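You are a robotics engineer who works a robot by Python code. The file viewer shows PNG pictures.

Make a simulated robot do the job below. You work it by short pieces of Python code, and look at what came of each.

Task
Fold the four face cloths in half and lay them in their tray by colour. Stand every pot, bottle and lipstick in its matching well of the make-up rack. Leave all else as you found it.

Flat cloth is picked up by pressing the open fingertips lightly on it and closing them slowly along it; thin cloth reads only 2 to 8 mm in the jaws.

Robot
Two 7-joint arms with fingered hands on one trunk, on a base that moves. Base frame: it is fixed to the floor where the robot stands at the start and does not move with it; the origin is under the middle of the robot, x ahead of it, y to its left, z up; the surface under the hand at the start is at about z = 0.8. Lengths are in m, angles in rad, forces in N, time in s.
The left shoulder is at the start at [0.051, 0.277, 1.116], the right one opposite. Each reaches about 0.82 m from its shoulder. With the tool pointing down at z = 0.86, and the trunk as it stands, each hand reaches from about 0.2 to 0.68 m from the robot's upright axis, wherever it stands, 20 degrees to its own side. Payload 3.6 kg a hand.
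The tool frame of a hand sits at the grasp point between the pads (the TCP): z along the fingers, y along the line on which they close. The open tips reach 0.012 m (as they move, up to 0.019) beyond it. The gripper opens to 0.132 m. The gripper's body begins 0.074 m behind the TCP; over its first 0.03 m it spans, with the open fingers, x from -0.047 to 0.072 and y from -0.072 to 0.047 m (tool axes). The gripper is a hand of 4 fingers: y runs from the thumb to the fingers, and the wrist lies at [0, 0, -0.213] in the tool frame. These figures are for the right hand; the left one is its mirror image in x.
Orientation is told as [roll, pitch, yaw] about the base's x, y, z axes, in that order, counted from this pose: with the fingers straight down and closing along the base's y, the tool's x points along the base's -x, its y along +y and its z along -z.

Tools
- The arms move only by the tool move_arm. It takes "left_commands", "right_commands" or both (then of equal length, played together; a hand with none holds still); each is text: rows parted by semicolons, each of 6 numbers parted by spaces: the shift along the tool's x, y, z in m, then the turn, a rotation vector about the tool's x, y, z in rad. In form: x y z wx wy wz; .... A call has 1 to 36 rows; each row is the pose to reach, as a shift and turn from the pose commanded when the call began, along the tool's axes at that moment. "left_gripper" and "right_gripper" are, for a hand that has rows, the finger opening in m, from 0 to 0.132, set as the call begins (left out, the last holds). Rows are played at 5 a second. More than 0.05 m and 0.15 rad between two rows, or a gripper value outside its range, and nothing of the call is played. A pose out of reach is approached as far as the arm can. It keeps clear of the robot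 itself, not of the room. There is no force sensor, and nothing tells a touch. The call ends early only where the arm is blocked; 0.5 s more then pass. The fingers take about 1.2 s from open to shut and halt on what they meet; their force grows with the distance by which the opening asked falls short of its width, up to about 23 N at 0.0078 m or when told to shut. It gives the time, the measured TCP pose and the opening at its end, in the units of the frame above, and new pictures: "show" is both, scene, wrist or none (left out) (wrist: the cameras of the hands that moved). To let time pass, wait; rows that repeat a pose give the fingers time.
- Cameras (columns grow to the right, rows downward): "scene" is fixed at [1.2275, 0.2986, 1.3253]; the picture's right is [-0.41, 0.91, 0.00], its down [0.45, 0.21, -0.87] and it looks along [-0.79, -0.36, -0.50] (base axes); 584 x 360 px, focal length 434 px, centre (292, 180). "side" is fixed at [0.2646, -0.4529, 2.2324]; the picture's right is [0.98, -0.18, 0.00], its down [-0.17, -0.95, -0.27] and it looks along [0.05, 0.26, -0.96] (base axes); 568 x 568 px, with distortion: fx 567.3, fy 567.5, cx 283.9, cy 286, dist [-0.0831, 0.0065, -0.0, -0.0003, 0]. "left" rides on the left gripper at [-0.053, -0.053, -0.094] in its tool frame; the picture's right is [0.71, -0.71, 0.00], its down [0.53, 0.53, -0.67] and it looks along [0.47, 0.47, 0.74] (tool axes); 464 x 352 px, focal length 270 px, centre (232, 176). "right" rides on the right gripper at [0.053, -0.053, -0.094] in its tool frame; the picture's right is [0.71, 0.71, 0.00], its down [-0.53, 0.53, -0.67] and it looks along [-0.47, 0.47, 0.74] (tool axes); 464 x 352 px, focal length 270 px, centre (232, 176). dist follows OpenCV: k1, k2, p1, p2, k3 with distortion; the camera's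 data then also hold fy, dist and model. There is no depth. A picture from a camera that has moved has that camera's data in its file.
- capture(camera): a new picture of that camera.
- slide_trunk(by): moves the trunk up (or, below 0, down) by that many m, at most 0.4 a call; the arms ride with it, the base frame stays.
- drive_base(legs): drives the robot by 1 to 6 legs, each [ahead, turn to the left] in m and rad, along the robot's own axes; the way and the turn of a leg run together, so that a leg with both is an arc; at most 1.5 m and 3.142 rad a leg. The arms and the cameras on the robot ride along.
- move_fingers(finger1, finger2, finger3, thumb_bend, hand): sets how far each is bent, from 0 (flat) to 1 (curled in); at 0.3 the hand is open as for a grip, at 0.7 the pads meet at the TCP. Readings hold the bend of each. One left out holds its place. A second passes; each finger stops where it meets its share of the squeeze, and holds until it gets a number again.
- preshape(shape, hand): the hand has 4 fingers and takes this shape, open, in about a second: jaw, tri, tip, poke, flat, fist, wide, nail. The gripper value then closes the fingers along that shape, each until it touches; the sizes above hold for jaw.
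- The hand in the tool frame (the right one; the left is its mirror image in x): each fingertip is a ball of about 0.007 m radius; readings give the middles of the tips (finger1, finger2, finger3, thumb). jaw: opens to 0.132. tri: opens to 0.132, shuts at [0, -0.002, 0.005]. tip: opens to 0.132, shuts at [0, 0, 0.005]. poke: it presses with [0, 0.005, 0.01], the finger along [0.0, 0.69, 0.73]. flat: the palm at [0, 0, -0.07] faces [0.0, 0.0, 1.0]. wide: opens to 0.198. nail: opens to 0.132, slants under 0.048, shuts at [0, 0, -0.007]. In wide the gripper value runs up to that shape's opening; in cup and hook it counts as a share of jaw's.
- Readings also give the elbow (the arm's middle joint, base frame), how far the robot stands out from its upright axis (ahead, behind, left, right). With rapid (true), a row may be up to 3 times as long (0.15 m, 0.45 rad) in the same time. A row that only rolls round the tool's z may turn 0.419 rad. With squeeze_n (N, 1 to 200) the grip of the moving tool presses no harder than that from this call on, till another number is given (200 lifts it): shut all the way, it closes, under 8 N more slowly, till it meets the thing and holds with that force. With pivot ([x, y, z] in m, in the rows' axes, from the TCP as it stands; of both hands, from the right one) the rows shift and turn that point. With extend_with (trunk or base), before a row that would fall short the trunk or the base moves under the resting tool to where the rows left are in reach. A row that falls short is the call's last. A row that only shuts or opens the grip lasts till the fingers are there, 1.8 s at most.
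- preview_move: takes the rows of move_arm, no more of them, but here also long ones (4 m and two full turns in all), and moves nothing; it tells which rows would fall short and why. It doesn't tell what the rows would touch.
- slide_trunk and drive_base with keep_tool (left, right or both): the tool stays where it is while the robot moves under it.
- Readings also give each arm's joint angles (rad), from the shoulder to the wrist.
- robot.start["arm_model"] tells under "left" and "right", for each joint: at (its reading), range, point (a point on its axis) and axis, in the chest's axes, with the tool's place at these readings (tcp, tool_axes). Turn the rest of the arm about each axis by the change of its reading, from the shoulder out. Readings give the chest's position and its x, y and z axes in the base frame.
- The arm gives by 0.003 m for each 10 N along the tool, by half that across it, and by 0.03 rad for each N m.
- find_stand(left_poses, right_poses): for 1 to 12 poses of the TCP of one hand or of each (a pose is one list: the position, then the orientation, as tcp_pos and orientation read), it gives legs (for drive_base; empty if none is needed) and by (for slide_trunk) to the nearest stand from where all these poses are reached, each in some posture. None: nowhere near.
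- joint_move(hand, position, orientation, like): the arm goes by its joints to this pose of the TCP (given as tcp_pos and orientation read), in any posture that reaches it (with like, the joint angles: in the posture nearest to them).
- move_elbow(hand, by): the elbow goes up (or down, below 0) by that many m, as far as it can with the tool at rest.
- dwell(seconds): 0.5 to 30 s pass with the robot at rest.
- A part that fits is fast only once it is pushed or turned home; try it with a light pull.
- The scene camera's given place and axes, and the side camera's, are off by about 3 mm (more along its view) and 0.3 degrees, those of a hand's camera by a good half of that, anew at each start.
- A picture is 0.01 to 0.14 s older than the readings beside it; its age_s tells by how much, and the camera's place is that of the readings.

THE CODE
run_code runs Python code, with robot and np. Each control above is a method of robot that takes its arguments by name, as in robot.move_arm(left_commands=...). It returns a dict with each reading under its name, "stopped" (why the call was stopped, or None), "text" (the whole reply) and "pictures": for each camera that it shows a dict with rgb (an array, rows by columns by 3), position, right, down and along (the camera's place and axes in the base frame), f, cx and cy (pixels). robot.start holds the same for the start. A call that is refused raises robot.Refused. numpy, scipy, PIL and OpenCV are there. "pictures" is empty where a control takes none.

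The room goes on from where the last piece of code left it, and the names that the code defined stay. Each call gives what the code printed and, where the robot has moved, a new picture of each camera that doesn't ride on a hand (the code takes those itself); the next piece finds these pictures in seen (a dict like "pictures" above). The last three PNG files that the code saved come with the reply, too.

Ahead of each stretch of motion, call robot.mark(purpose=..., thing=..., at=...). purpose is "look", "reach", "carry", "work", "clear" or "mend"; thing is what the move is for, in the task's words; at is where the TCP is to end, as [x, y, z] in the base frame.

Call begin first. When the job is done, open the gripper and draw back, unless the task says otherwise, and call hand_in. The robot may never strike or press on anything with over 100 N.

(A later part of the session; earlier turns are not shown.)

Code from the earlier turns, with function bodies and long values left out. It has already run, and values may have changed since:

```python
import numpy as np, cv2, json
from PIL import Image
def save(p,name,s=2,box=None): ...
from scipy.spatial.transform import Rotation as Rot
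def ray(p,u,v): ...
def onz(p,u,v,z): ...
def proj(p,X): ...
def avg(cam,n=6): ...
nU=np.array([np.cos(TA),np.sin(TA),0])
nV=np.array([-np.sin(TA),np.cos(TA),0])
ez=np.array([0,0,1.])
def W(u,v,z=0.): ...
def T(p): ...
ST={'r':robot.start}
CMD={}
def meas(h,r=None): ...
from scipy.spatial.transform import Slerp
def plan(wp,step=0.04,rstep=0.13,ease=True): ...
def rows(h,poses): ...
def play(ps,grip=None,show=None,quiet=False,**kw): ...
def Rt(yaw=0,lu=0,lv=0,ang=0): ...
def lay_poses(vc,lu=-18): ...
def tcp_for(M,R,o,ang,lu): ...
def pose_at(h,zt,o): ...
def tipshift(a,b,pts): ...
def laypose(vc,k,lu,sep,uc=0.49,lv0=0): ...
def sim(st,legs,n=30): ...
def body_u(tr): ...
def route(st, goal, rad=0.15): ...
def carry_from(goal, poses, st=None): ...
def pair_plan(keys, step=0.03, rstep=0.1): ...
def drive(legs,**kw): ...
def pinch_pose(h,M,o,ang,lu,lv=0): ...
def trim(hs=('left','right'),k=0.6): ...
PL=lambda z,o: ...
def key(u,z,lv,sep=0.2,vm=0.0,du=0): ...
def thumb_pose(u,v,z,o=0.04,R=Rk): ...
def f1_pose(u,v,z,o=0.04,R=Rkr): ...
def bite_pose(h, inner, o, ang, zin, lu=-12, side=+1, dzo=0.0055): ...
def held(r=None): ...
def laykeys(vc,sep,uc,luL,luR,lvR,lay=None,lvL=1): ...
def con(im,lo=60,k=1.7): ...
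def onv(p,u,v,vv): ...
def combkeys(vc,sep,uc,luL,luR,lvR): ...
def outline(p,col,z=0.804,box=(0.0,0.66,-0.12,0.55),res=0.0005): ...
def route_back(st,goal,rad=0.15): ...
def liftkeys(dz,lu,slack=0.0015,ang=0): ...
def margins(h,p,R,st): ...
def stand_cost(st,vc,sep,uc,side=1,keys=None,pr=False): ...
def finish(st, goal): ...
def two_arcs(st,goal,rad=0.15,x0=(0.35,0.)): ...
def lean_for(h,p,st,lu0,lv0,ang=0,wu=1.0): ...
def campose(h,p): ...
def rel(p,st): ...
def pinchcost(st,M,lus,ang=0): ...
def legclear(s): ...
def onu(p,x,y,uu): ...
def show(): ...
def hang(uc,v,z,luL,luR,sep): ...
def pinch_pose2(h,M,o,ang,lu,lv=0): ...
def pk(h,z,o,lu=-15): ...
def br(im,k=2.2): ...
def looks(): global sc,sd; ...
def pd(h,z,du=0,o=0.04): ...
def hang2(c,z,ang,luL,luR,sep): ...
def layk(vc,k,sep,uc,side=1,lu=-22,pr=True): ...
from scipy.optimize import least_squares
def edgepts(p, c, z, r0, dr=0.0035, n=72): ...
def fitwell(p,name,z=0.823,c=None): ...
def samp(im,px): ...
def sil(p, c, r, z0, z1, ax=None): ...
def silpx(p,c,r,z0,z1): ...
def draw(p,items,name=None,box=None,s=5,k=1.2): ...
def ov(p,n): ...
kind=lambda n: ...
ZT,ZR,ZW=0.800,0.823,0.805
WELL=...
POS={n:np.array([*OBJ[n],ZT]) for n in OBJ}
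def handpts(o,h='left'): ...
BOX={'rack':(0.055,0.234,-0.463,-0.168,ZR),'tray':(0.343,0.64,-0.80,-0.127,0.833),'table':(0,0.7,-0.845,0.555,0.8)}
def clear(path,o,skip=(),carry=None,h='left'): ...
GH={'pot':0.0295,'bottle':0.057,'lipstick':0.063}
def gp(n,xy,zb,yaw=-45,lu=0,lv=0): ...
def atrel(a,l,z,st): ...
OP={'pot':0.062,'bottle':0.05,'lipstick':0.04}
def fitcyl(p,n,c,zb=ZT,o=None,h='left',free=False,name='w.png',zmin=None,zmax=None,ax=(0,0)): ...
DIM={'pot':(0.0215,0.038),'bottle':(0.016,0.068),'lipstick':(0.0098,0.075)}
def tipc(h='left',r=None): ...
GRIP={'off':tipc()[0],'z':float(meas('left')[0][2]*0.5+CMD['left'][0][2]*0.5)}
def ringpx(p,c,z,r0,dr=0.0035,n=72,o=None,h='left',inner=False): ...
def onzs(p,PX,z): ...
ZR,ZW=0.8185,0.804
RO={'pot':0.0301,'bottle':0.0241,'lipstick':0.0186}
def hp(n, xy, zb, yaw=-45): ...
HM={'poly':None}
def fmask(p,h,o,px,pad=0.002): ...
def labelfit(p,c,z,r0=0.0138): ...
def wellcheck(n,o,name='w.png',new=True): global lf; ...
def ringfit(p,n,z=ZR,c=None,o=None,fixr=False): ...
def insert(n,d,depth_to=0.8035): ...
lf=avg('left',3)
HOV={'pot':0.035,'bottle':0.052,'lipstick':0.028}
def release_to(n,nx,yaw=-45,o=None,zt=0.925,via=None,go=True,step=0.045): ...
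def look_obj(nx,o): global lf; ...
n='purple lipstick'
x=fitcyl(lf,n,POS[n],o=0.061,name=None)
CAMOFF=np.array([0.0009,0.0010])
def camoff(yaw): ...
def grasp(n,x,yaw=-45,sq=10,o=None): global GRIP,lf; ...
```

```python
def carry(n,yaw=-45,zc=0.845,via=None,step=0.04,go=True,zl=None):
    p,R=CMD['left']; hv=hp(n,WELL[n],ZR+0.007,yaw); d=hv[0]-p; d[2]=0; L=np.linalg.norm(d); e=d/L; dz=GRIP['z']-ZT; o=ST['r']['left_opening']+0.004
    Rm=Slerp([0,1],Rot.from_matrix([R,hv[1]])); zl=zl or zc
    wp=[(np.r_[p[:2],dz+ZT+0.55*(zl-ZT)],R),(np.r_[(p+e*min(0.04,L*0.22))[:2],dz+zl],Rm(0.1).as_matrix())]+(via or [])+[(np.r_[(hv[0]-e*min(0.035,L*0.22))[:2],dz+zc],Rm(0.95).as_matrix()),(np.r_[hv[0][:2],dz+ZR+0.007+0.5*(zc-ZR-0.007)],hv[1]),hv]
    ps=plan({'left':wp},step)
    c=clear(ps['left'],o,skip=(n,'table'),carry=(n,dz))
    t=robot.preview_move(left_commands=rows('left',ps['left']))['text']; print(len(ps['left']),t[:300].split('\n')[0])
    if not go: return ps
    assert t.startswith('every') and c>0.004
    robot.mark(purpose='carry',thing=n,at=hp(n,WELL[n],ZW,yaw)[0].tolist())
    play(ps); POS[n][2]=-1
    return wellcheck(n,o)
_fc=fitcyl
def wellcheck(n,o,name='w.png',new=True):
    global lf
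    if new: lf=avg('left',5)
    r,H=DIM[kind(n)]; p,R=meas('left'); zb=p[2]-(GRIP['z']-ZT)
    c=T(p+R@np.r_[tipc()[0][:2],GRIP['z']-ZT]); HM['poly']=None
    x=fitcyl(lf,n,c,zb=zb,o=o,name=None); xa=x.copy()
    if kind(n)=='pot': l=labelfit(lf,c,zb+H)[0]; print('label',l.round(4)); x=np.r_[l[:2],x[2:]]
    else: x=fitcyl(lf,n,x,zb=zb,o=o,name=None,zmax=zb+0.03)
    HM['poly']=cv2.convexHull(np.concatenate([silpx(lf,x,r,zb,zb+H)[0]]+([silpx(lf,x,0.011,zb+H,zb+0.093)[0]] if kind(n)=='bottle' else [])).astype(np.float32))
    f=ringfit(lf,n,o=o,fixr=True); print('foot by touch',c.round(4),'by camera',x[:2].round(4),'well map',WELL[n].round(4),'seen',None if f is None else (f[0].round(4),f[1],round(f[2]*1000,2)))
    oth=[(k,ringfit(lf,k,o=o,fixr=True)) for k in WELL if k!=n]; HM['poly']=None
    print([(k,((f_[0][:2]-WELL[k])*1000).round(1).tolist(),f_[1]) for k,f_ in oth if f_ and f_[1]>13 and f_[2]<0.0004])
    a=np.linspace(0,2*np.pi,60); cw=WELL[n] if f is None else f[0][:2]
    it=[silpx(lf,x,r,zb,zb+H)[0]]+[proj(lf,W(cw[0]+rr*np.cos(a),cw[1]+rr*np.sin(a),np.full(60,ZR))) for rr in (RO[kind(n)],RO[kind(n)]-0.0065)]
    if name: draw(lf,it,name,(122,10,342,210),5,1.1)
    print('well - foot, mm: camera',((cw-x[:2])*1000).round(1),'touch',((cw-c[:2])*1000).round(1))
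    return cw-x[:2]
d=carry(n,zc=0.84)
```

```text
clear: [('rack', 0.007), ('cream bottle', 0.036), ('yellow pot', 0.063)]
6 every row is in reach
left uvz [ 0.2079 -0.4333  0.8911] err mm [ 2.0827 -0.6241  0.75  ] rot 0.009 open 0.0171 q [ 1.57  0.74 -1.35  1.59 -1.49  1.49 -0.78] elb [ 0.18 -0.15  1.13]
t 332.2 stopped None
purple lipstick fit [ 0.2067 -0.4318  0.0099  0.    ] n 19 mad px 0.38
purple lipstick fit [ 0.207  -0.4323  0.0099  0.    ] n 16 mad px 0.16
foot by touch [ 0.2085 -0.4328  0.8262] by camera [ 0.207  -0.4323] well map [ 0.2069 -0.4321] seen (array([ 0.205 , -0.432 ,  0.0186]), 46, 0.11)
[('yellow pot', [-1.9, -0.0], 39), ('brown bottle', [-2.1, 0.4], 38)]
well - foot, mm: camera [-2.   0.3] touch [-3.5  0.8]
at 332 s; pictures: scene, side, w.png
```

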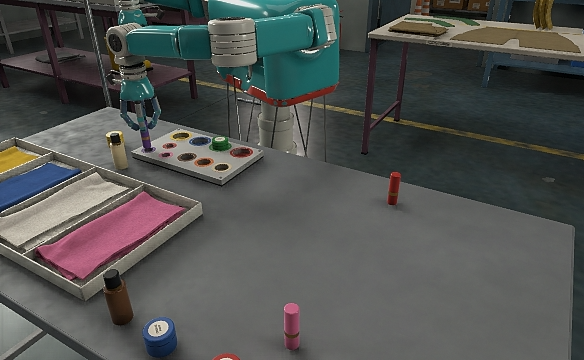

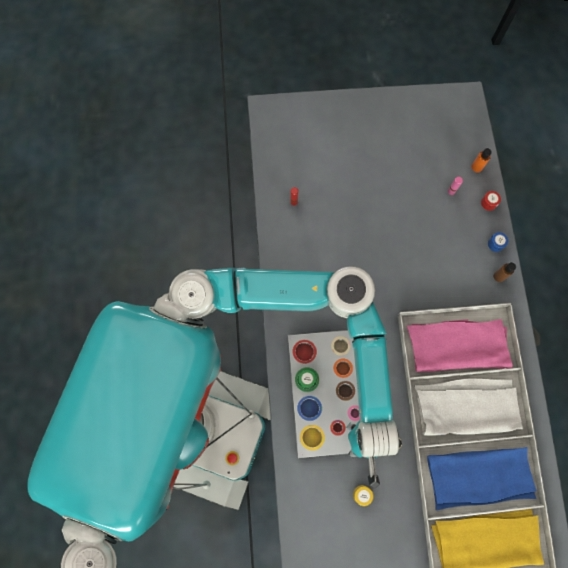

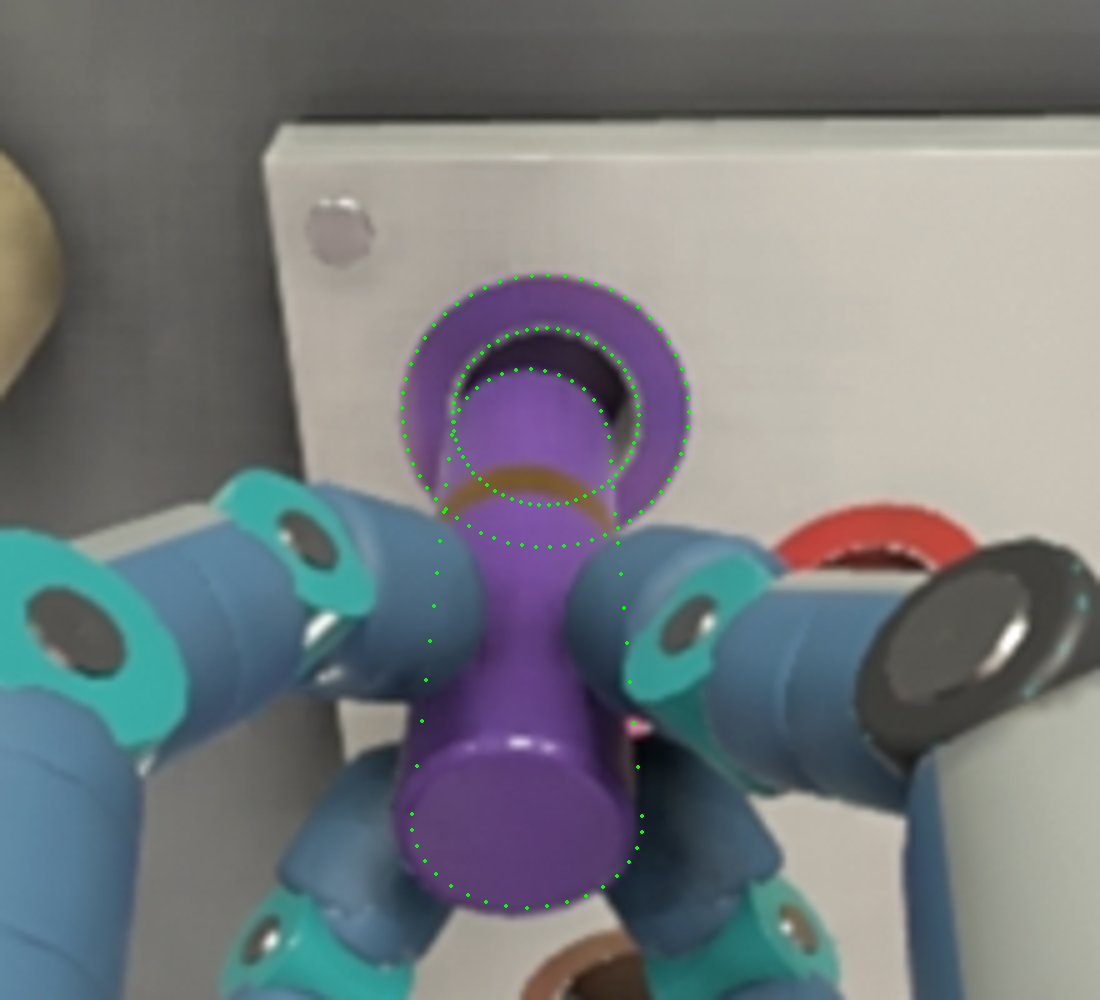

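```python
def seat(n,d):
    insert(n,d); global lf
    lf=avg('left',3); a=Image.fromarray(lf['rgb']).crop((122,20,342,220)).resize((880,800),Image.BICUBIC)
    b=Image.fromarray(br(avg('scene',3)['rgb'],1.2)).crop((125,95,275,195)).resize((1200,800),Image.BICUBIC)
    Image.fromarray(np.concatenate([np.array(a),np.array(b)[:,:1100]],1)).save('w.png')
seat(n,d)
for k in WELL: WELL[k]=WELL[k]+[-0.0016,0.0005]
def hp(n,xy,zb,yaw=-45):
    R=Rt(yaw); off=R@np.r_[GRIP['off'][:2],0]; xy=np.array(xy[:2])-camoff(yaw)*0.7; return (W(xy[0],xy[1],zb+GRIP['z']-ZT)-off,R)
```

```text
left uvz [ 0.205  -0.4331  0.8708] err mm [ 1.232  -0.7188  2.825 ] rot 0.008 open 0.0171 q [ 1.53  0.73 -1.37  1.6  -1.53  1.45 -0.77] elb [ 0.18 -0.14  1.11]
t 333.7 stopped None
tips (array([-0.0004,  0.0012,  0.0047]), array([0.0147, 0.0146])) foot z by arm 0.806
at 334 s; pictures: scene, side, w.png
```

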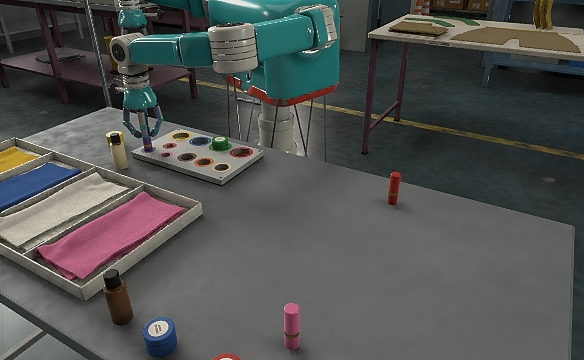

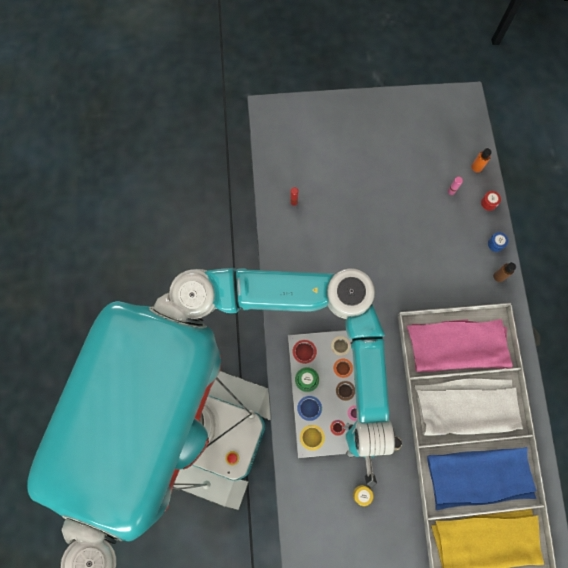

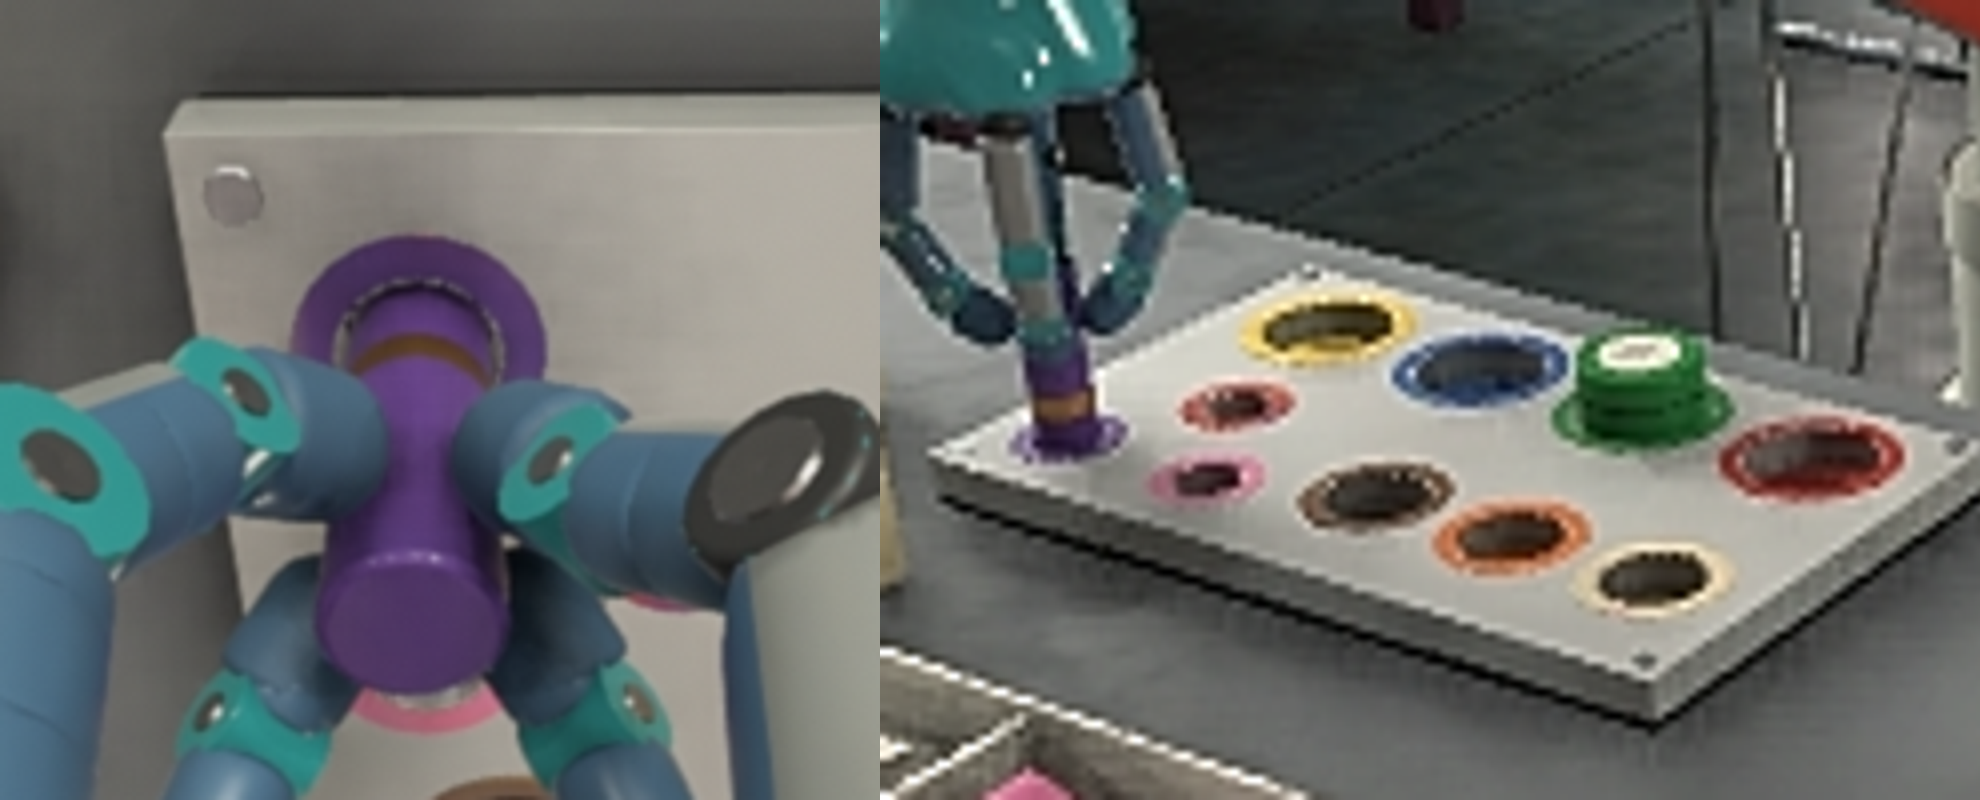

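```python
insert.__defaults__=(0.8042,); ZW=0.805
POS['yellow pot'][:2]=(0.2042,-0.5648)
x=release_to('purple lipstick','yellow pot',zt=0.915)
```

```text
clear: [('yellow pot', 0.023), ('cream bottle', 0.03), ('rack', 0.044)]
clear: [('purple lipstick', 0.016)]
7 every row is in reach
left uvz [ 0.2044 -0.5656  0.8694] err mm [ 0.1741 -0.7893  0.4   ] rot 0.007 open 0.0621 q [ 1.64  0.26 -1.37  0.95 -1.5   1.49 -0.94] elb [ 0.13 -0.28  1.1 ]
t 336.7 stopped None
yellow pot fit [ 0.2041 -0.5642  0.0215  0.    ] n 56 mad px 0.38
label [ 0.2042 -0.5656  0.0137]
shift mm [-0.  -0.8]
at 337 s; pictures: scene, side, w.png
```

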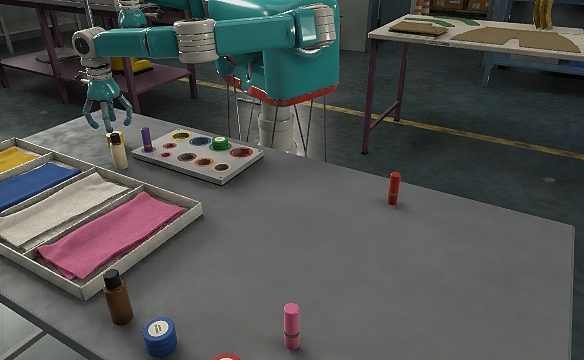

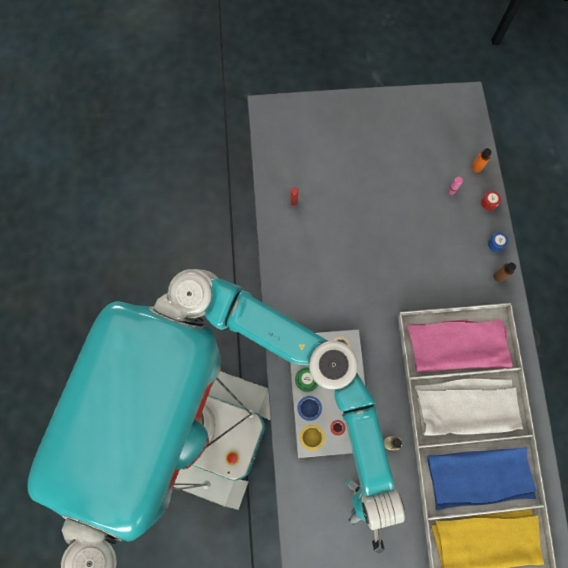

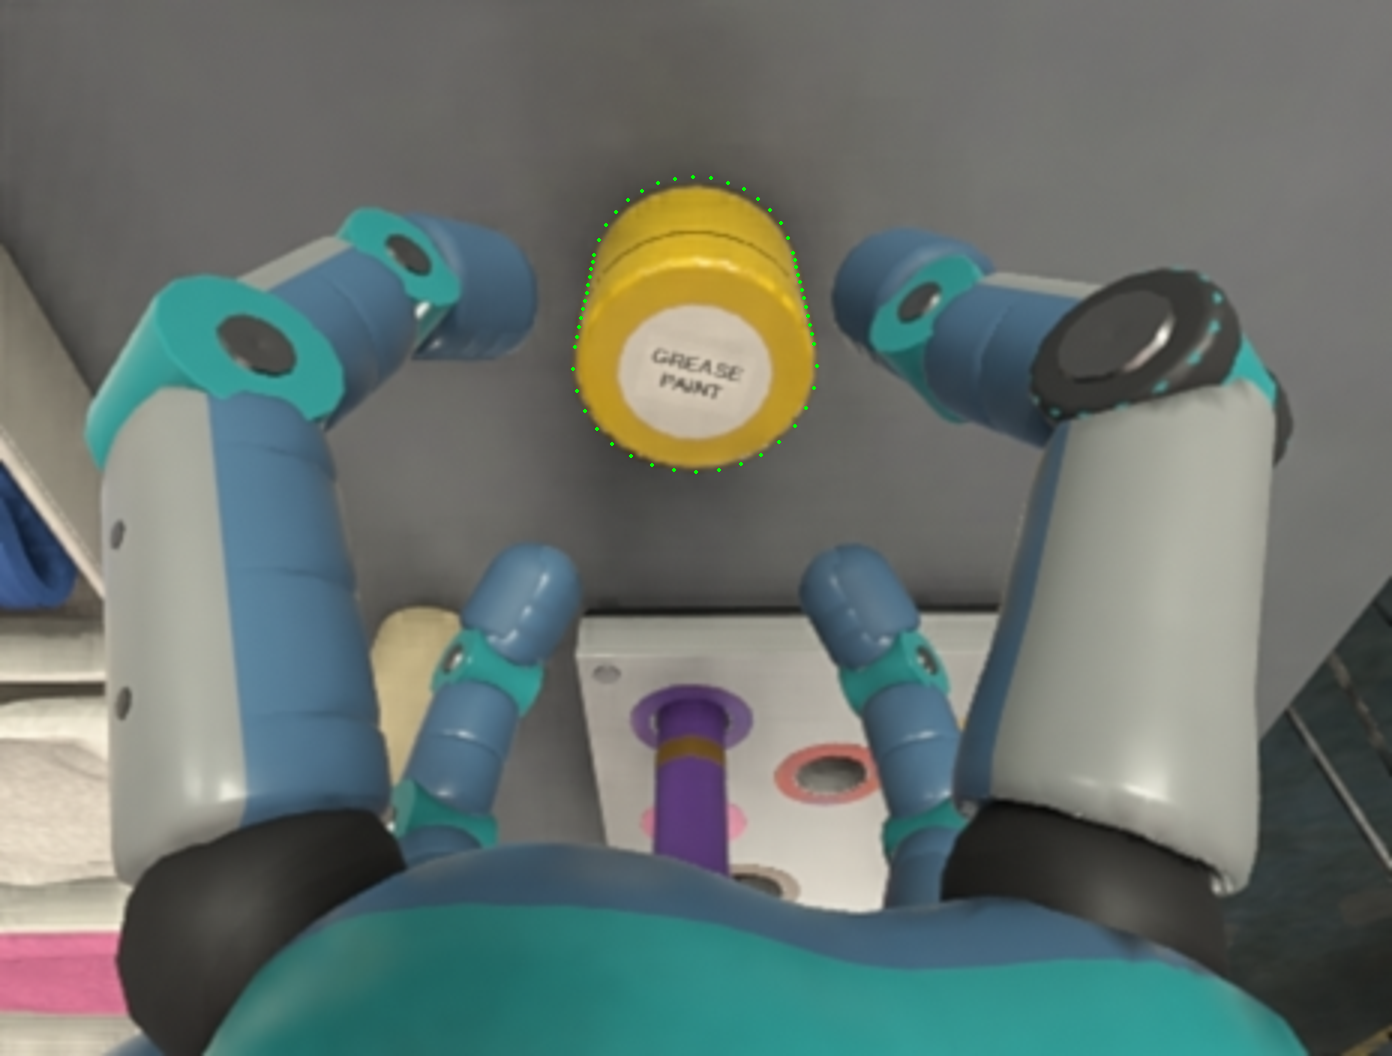

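```python
n='yellow pot'
grasp(n,x,sq=10)
assert abs(tipc()[1].mean()-0.026)<0.002
d=carry(n,zc=0.85)
```

```text
clear: [('table', 0.022), ('cream bottle', 0.062), ('rack', 0.063)]
left uvz [ 0.2022 -0.5672  0.8335] err mm [-1.0276 -0.5652 -0.5   ] rot 0.005 open 0.0386 q [ 1.59  0.24 -1.4   0.94 -1.54  1.43 -0.93] elb [ 0.13 -0.29  1.09]
t 339.0 stopped None
grip (array([0.0004, 0.002 , 0.0048]), array([0.0261, 0.0265])) 0.83375
clear: [('rack', 0.007), ('purple lipstick', 0.027), ('cream bottle', 0.067)]
7 every row is in reach
left uvz [ 0.0939 -0.4213  0.8574] err mm [ 0.6279 -0.4865 -1.85  ] rot 0.005 open 0.039 q [ 1.53  0.72 -1.41  1.98 -1.6   1.41 -0.37] elb [ 0.18 -0.15  1.12]
t 340.9 stopped None
yellow pot fit [ 0.0934 -0.418   0.0215  0.    ] n 19 mad px 0.15
label [ 0.0934 -0.4199  0.0137]
foot by touch [ 0.0942 -0.4199  0.8236] by camera [ 0.0934 -0.4199] well map [ 0.095  -0.4185] seen (array([ 0.0949, -0.4179,  0.0301]), 21, 0.13)
[('green pot', [-1.0, 0.5], 65), ('blue pot', [-0.6, 0.8], 24), ('red lipstick', [-0.5, 1.1], 16), ('purple lipstick', [-0.9, 1.4], 20)]
well - foot, mm: camera [1.5 2. ] touch [0.7 2. ]
at 341 s; pictures: scene, side, w.png
```

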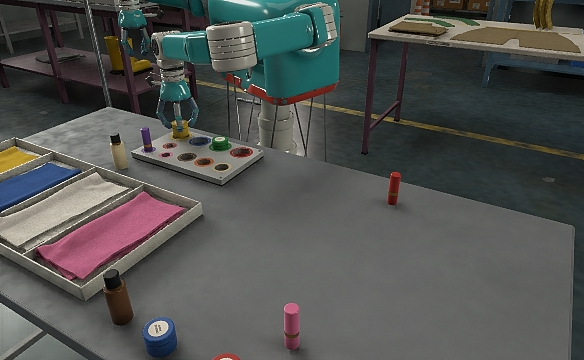

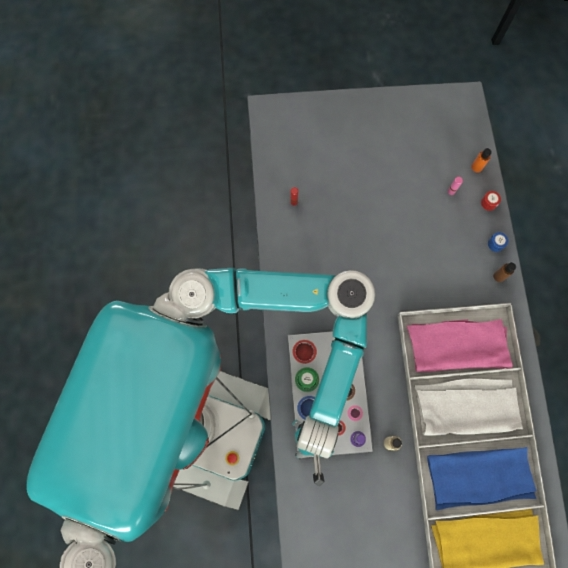

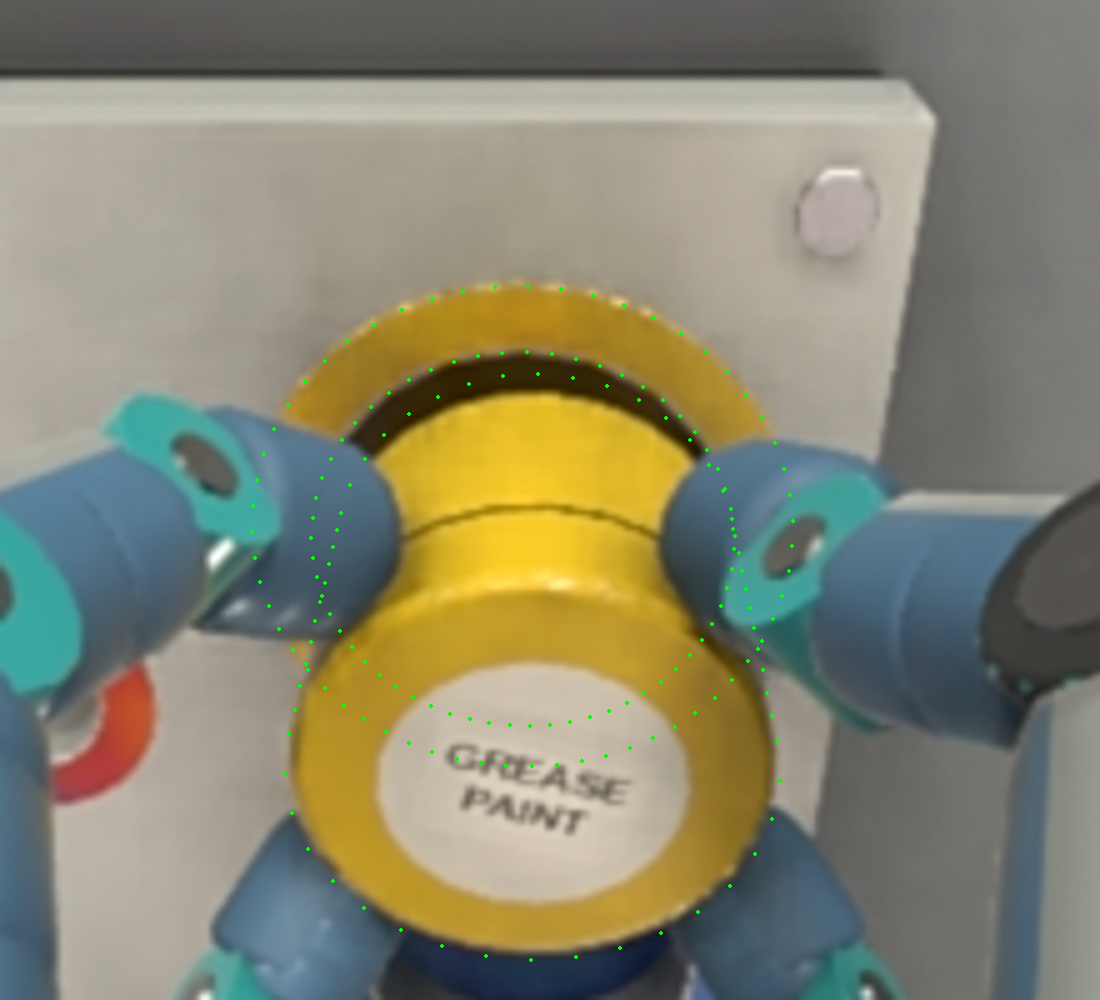

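```python
seat(n,(0.0014,0.0016))
```

```text
left uvz [ 0.0954 -0.4229  0.8459] err mm [ 0.6903 -3.6489  7.025 ] rot 0.005 open 0.0394 q [ 1.51  0.7  -1.43  1.96 -1.63  1.4  -0.37] elb [ 0.18 -0.15  1.11]
t 342.4 stopped None
tips (array([-0.0003,  0.0006,  0.0044]), array([0.0255, 0.0251])) foot z by arm 0.8122
at 342 s; pictures: scene, side, w.png
```

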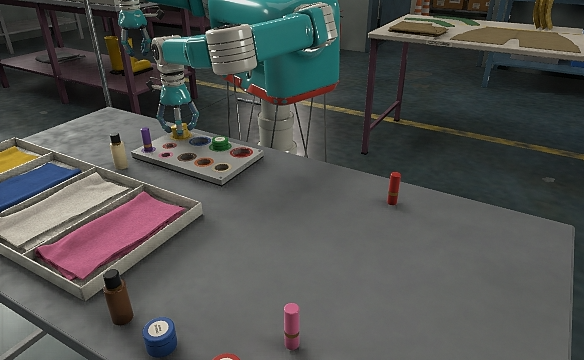

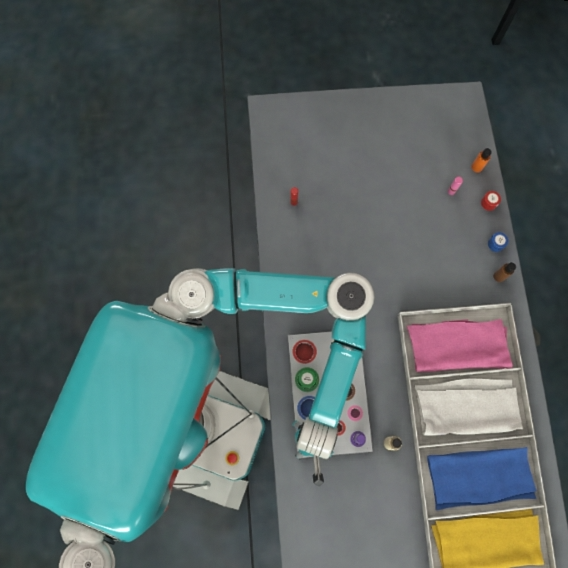

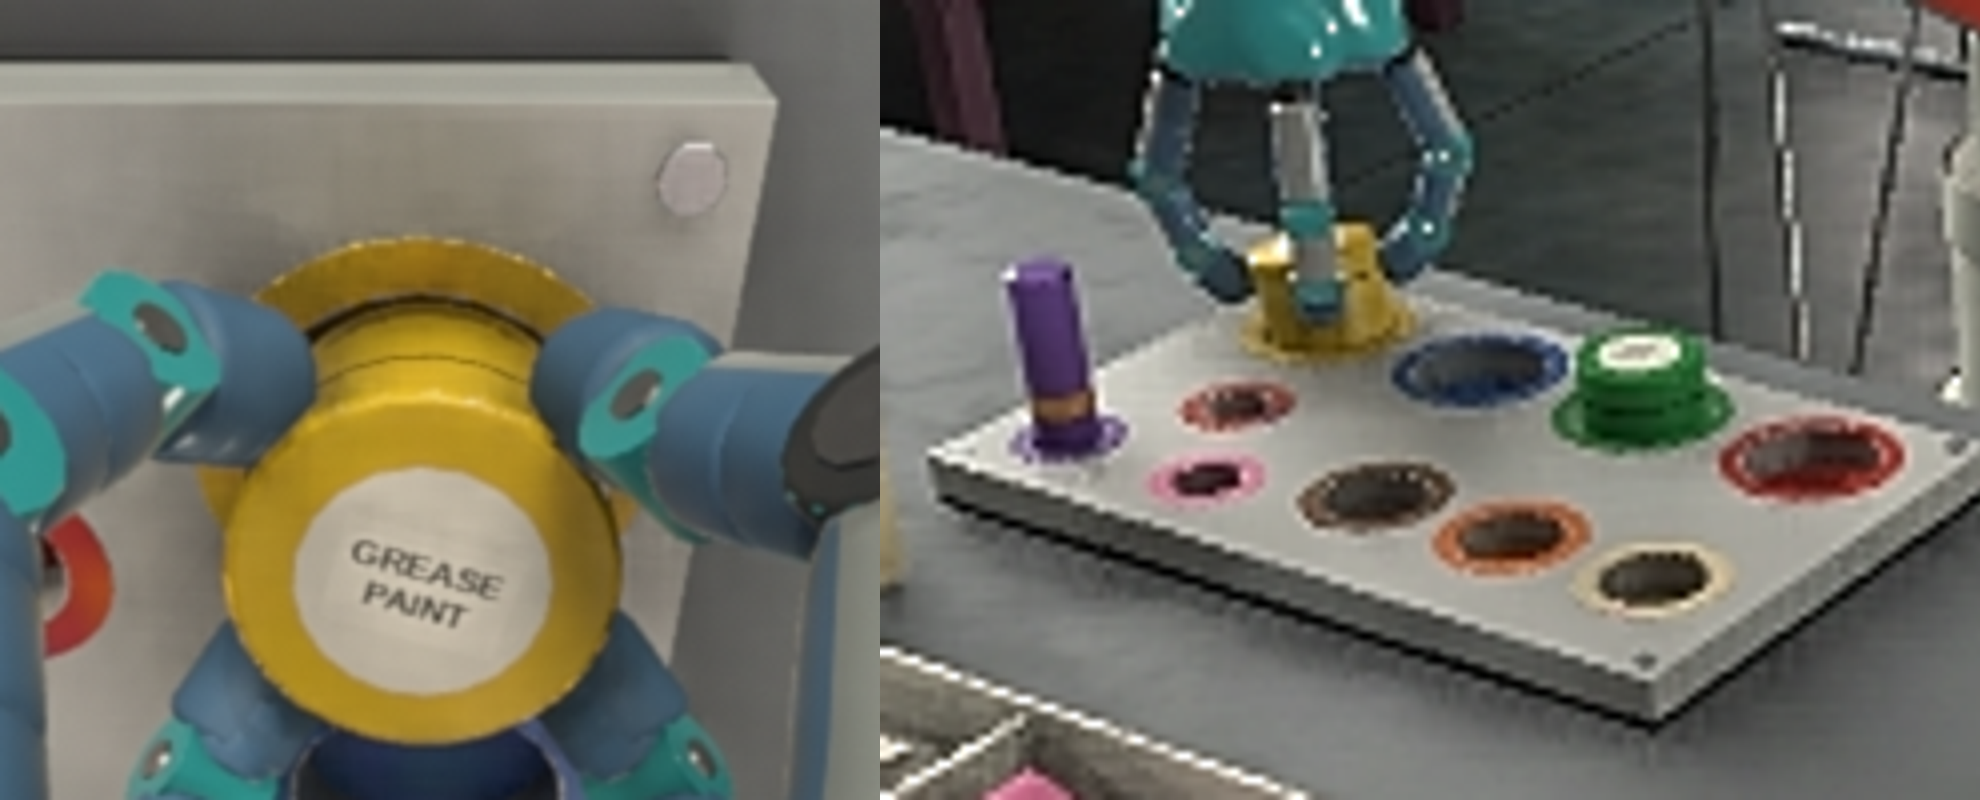

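```python
lf=avg('left',4); save(br(lf['rgb'],1.1),'w.png',2)
sc=avg('scene',4); q=proj(sc,W(0.095,-0.4185,0.83)); print(q); save(sc,'s.png',8,(int(q[0])-50,int(q[1])-50,int(q[0])+50,int(q[1])+40))
```

```text
[180.4693 133.3123]
at 342 s; pictures: w.png, s.png
```

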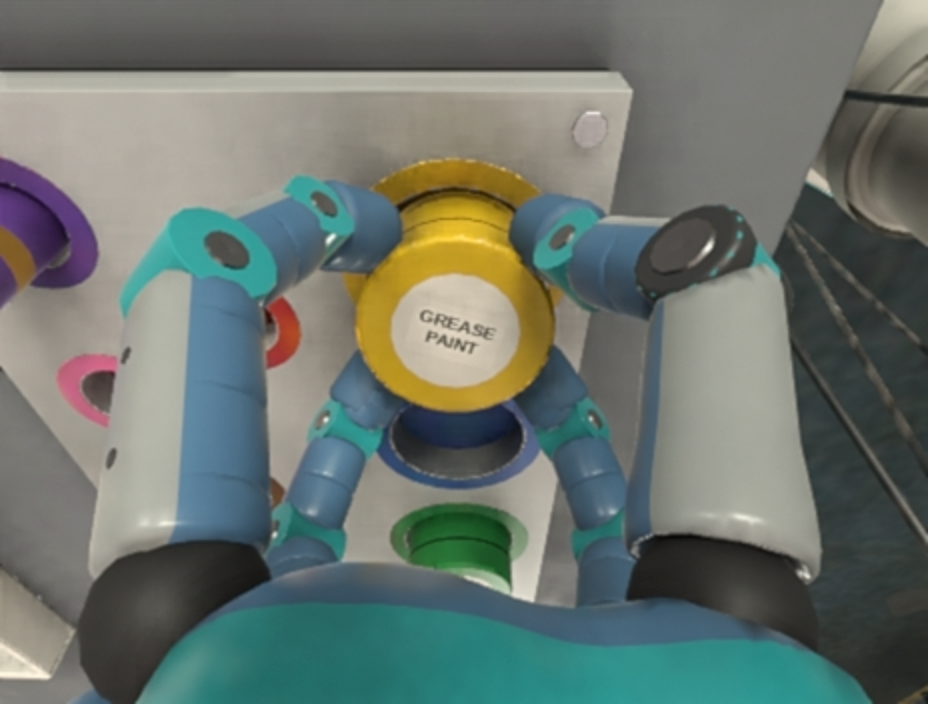

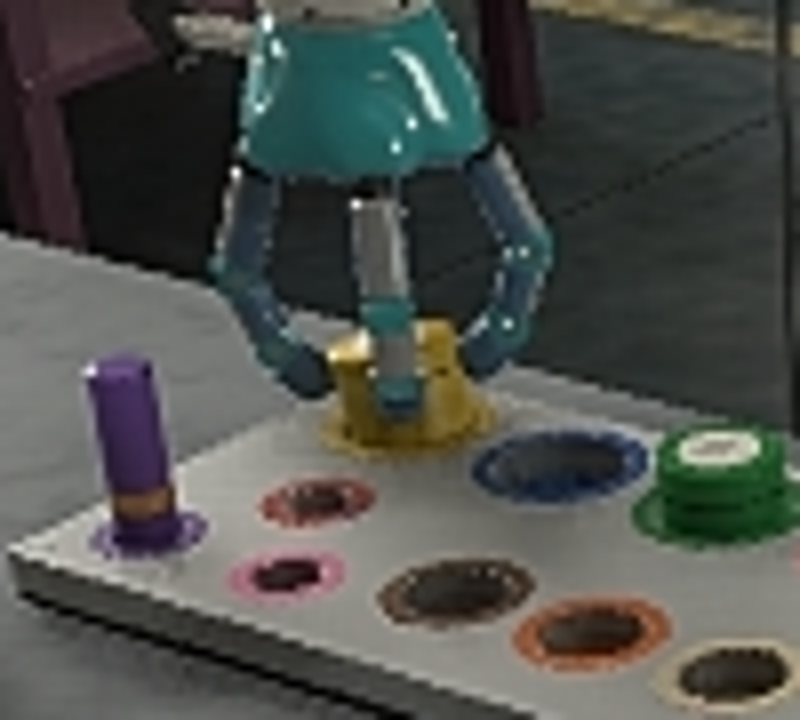

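```python
print(RO)
lf=avg('left',8)
save(br(lf['rgb'],1.1),'w.png',7,(160,65,300,215))
print(meas('left'),tipc(),ST['r']['left_fingertips'])
im=lf['rgb'].astype(float)
# label edge points in the picture
c0=np.array([227.7,164.8]); a=np.linspace(0,2*np.pi,90,endpoint=False); rs=np.linspace(22,38,65)
P=c0+rs[None,:,None]*np.c_[np.cos(a),np.sin(a)][:,None]; C=samp(im,P); g=np.clip(-np.diff(C.min(2)/C.max(2),axis=1),0,None)**3
rr=(g*(rs[1:]+rs[:-1])/2).sum(1)/g.sum(1); E=c0+rr[:,None]*np.c_[np.cos(a),np.sin(a)]
def axv(tu,tv): n=ez+tu*nU+tv*nV; return n/np.linalg.norm(n)
def res(x,r0=0.0138):
    c=W(*x[:3]); n=axv(*x[3:5]); D=np.array([ray(lf,*e)[1] if isinstance(ray(lf,*e),tuple) else ray(lf,*e) for e in E]); o=np.array(lf['position'])
    X=o+D*(((c-o)@n)/(D@n))[:,None]; return (np.linalg.norm(X-c,axis=1)-r0)*1000
```

```text
{'pot': 0.0301, 'bottle': 0.0241, 'lipstick': 0.0186}
(array([ 0.3325, -0.4582,  0.8459]), array([[-0.6356,  0.772 ,  0.0041],
       [ 0.772 ,  0.6356, -0.0018],
       [-0.004 ,  0.002 , -1.    ]])) (array([-0.0003,  0.0006,  0.0044]), array([0.0255, 0.0251])) [[-0.0258, 0.0002, 0.0053], [0.0005, 0.0256, 0.0042], [0.0253, -0.0004, 0.0029], [0.0001, -0.0245, 0.0051]]
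at 342 s; pictures: w.png
```

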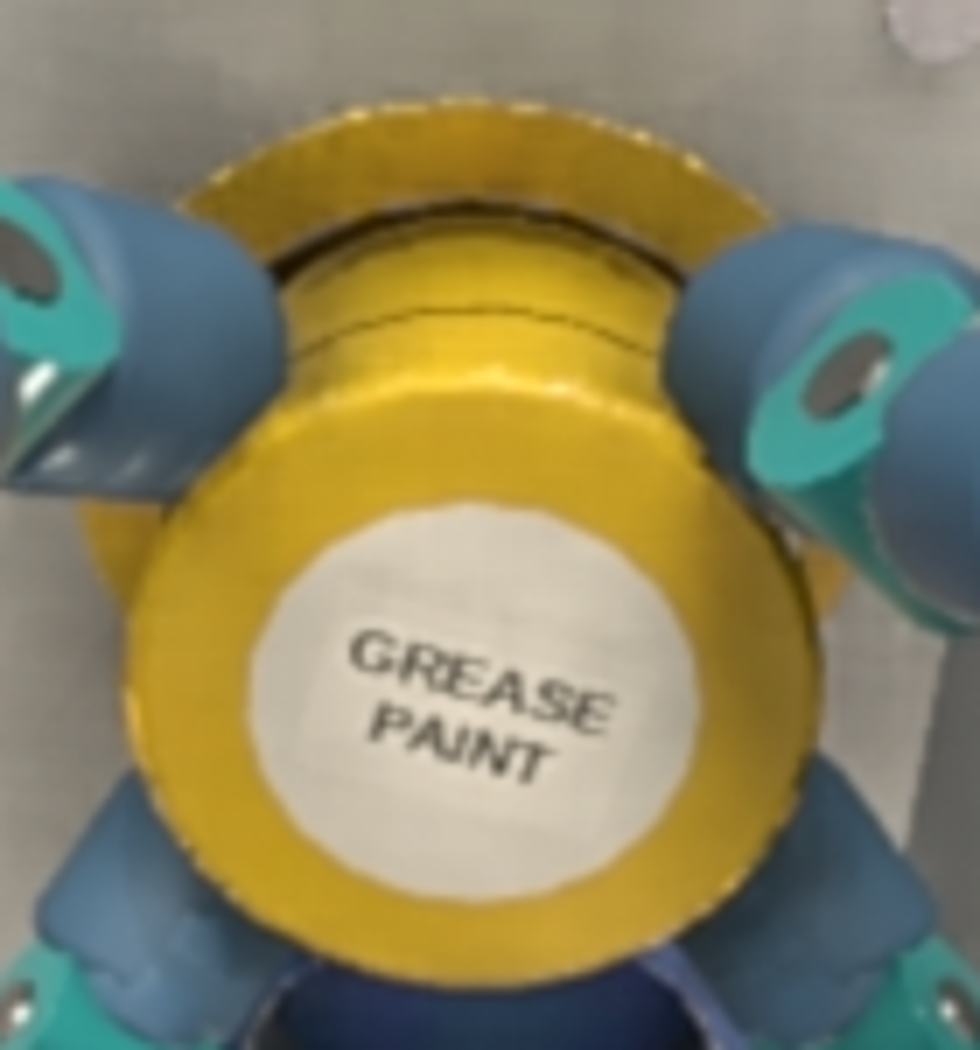

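```python
D=np.array([ray(lf,*e)[1] for e in E]); o=np.array(lf['position'])
def res(x,r0=0.0138):
    c=W(*x[:3]); n=axv(*x[3:5]); X=o+D*(((c-o)@n)/(D@n))[:,None]; return (np.linalg.norm(X-c,axis=1)-r0)*1000
for r0 in (0.0135,0.0138,0.014):
    so=least_squares(lambda x:res(x,r0),[0.095,-0.425,0.853,0,-0.2],loss='soft_l1',f_scale=0.1,x_scale=[1e-3]*3+[0.05]*2); x=so.x
    c=W(*x[:3]); n=axv(*x[3:]); ft=c-0.038*n
    print(r0,x.round(4),np.std(so.fun).round(3),'tilt',np.degrees(np.arccos(n[2])).round(1),'foot',T(ft).round(4))
    e=np.cross(n,nU); e/=np.linalg.norm(e); print('  foot edges',T(ft+0.0215*e).round(4),T(ft-0.0215*e).round(4))
f=ringfit(lf,'yellow pot',o=0.043,fixr=True); print(f,WELL['yellow pot'])
for k in ('blue pot','green pot','purple lipstick'): print(k,ringfit(lf,k,o=0.043,fixr=True),WELL[k])
print([T(onz(lf,160+a_/7,65+b_/7,ZR)).round(4) for a_,b_ in ((475,100),(475,198),(475,212))])
```

```text
0.0135 [ 0.0951 -0.426   0.8539 -0.0016 -0.2017] 0.049 tilt 11.4 foot [ 0.0952 -0.4185  0.8167]
  foot edges [ 0.0952 -0.3974  0.8209] [ 0.0952 -0.4396  0.8124]
0.0138 [ 0.0951 -0.4244  0.852  -0.0016 -0.2017] 0.05 tilt 11.4 foot [ 0.0952 -0.4169  0.8148]
  foot edges [ 0.0952 -0.3958  0.819 ] [ 0.0952 -0.438   0.8105]
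0.014 [ 0.0952 -0.4233  0.8507 -0.0016 -0.2017] 0.05 tilt 11.4 foot [ 0.0952 -0.4158  0.8135]
  foot edges [ 0.0952 -0.3948  0.8177] [ 0.0952 -0.4369  0.8092]
(array([ 0.0959, -0.4183,  0.0301]), 25, 0.00024742575651049846) [ 0.095  -0.4185]
blue pot (array([ 0.0955, -0.3471,  0.0301]), 35, 0.00018145960473783874) [ 0.0951 -0.3483]
green pot (array([ 0.0954, -0.2774,  0.0301]), 50, 0.00042243121171784635) [ 0.0953 -0.2781]
purple lipstick (array([ 0.2055, -0.4306,  0.0186]), 18, 0.000158615354014505) [ 0.2053 -0.4316]
[array([ 0.0954, -0.4488,  0.8185]), array([ 0.0954, -0.442 ,  0.8185]), array([ 0.0955, -0.441 ,  0.8185])]
at 342 s; pictures: none, as the robot has not moved
```

```python
def potpose(p,c,r0=0.0139):
    im=p['rgb'].astype(float); x=np.array([c[0],c[1],c[2],0,0.]); o=np.array(p['position']); a=np.linspace(0,2*np.pi,90,endpoint=False)
    for dr in (0.005,0.003,0.002):
        n=axv(*x[3:]); e1=np.cross(nV,n); e1/=np.linalg.norm(e1); e2=np.cross(n,e1); rs=np.linspace(r0-dr,r0+dr,51)
        X=W(*x[:3])+rs[None,:,None]*(np.cos(a)[:,None]*e1+np.sin(a)[:,None]*e2)[:,None]; P=proj(p,X.reshape(-1,3)).reshape(90,51,2); C=samp(im,P)
        g=np.clip(-np.diff(C.min(2)/C.max(2),axis=1),0,None)**3; E=(g[:,:,None]*(P[:,1:]+P[:,:-1])/2).sum(1)/(g.sum(1)[:,None]+1e-12)
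        D=np.array([ray(p,*e)[1] for e in E])
        def res(x):
            c=W(*x[:3]); n=axv(*x[3:5]); X=o+D*(((c-o)@n)/(D@n))[:,None]; return (np.linalg.norm(X-c,axis=1)-r0)*1000
        so=least_squares(res,x,loss='soft_l1',f_scale=0.1,x_scale=[1e-3]*3+[0.05]*2); x=so.x
    n=axv(*x[3:]); top=W(*x[:3]); ft=top-0.038*n
    print('top',x[:3].round(4),'lean u,v deg',np.degrees(np.arctan(x[3:])).round(1),'foot',T(ft).round(4),'rms',np.std(so.fun).round(3)); return top,n,ft
pm,Rm=meas('left'); R=CMD['left'][1]
robot.mark(purpose='mend',thing='yellow pot',at=W(0.0955,-0.4183,0.839).tolist())
play({'left':[(pm-0.001*ez,R),(pm+0.0025*ez-0.0015*nV,R)]})
print(tipc(),ST['r']['left_fingertips'])
lf=avg('left',6); top,n,ft=potpose(lf,[0.095,-0.424,0.853]); print(ringfit(lf,'yellow pot',o=0.043,fixr=True)); save(br(lf['rgb'],1.1),'w.png',7,(160,55,300,215))
```

```text
left uvz [ 0.0949 -0.4239  0.8469] err mm [-0.5076  0.5449 -1.5   ] rot 0.003 open 0.038 q [ 1.52  0.7  -1.43  1.95 -1.62  1.4  -0.37] elb [ 0.18 -0.15  1.11]
t 343.3 stopped None
(array([0.0006, 0.0016, 0.0053]), array([0.0264, 0.0254])) [[-0.0258, 0.0002, 0.0053], [0.001, 0.027, 0.0053], [0.027, -0.0001, 0.0051], [-0.0002, -0.0238, 0.0056]]
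top [ 0.0968 -0.4231  0.8498] lean u,v deg [ 0.4 -4.7] foot [ 0.0965 -0.42    0.8119] rms 0.042
(array([ 0.0967, -0.4183,  0.0301]), 23, 0.00017446956926054648)
at 343 s; pictures: scene, side, w.png
```

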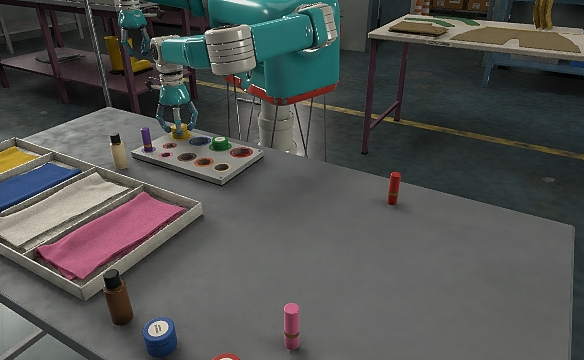

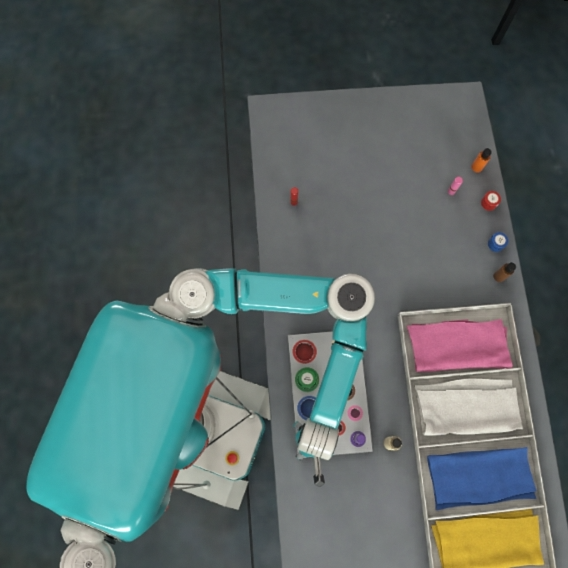

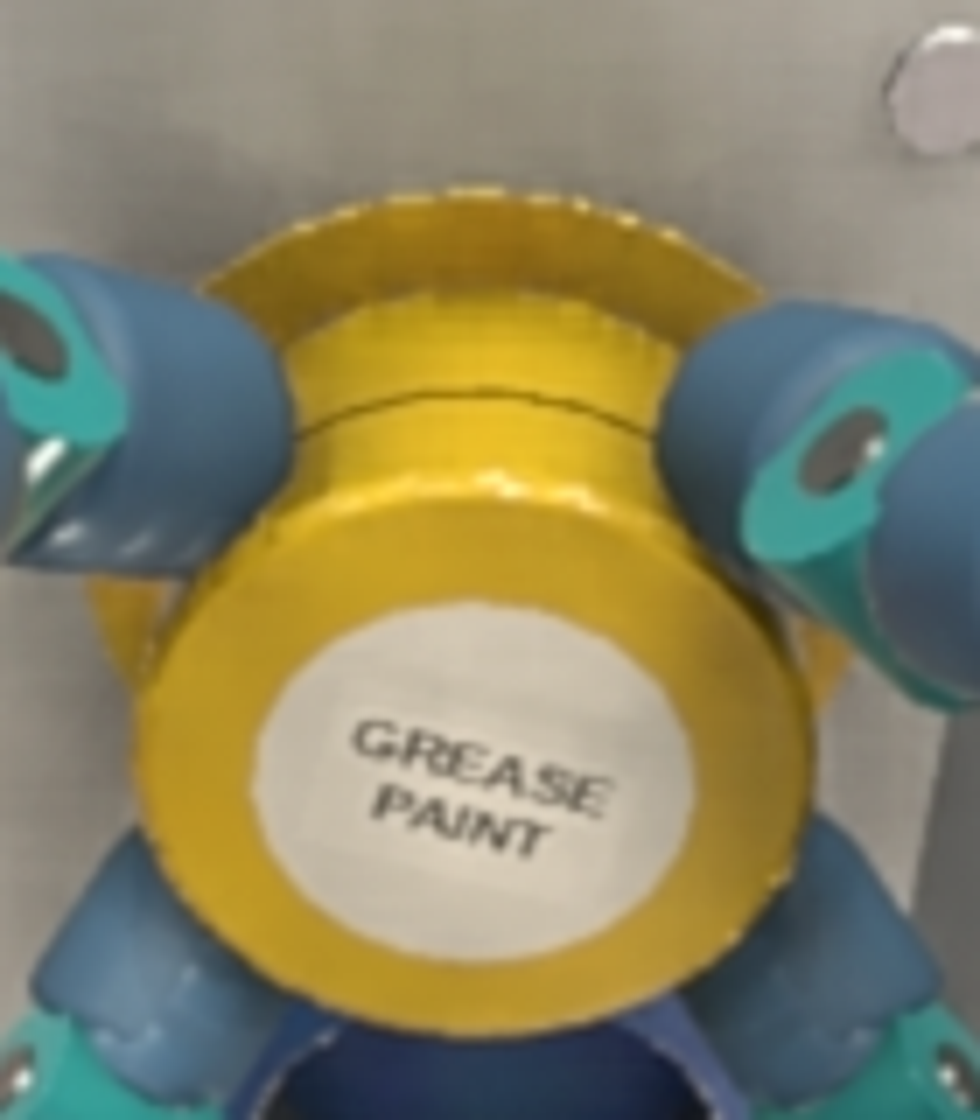

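```python
p,R=CMD['left']; pm=meas('left')[0]
play({'left':[(p+0.0015*nV-0.003*ez,R),(p+0.003*nV-0.007*ez,R),(p+0.0035*nV-0.0092*ez,R)]})
print(tipc(),ST['r']['left_fingertips'])
lf=avg('left',6); top,n,ft=potpose(lf,[0.096,-0.42,0.843]); print(ringfit(lf,'yellow pot',o=0.043,fixr=True)); save(br(lf['rgb'],1.1),'w.png',5,(140,45,320,235))
POS['yellow pot']=np.array([0.0962,-0.4187,0.805])
ps=release_to('yellow pot','cream bottle',-45,go=False)
```

```text
left uvz [ 0.0943 -0.4203  0.8391] err mm [-1.0642  0.6072 -0.1   ] rot 0.006 open 0.0391 q [ 1.5   0.7  -1.44  1.96 -1.64  1.39 -0.37] elb [ 0.18 -0.15  1.11]
t 344.4 stopped None
(array([0.0009, 0.0016, 0.005 ]), array([0.0261, 0.0254])) [[-0.0253, 0.0001, 0.0039], [0.001, 0.027, 0.0053], [0.027, -0.0001, 0.0051], [-0.0002, -0.0238, 0.0056]]
top [ 0.0947 -0.4198  0.8421] lean u,v deg [-0.2 -2.5] foot [ 0.0948 -0.4182  0.8041] rms 0.044
(array([ 0.0959, -0.4185,  0.0301]), 24, 0.00016358175697405475)
clear: [('rack', 0.016), ('cream bottle', 0.021), ('table', 0.034)]
clear: [('yellow pot', 0.006)]
8 every row is in reach
at 344 s; pictures: scene, side, w.png
```

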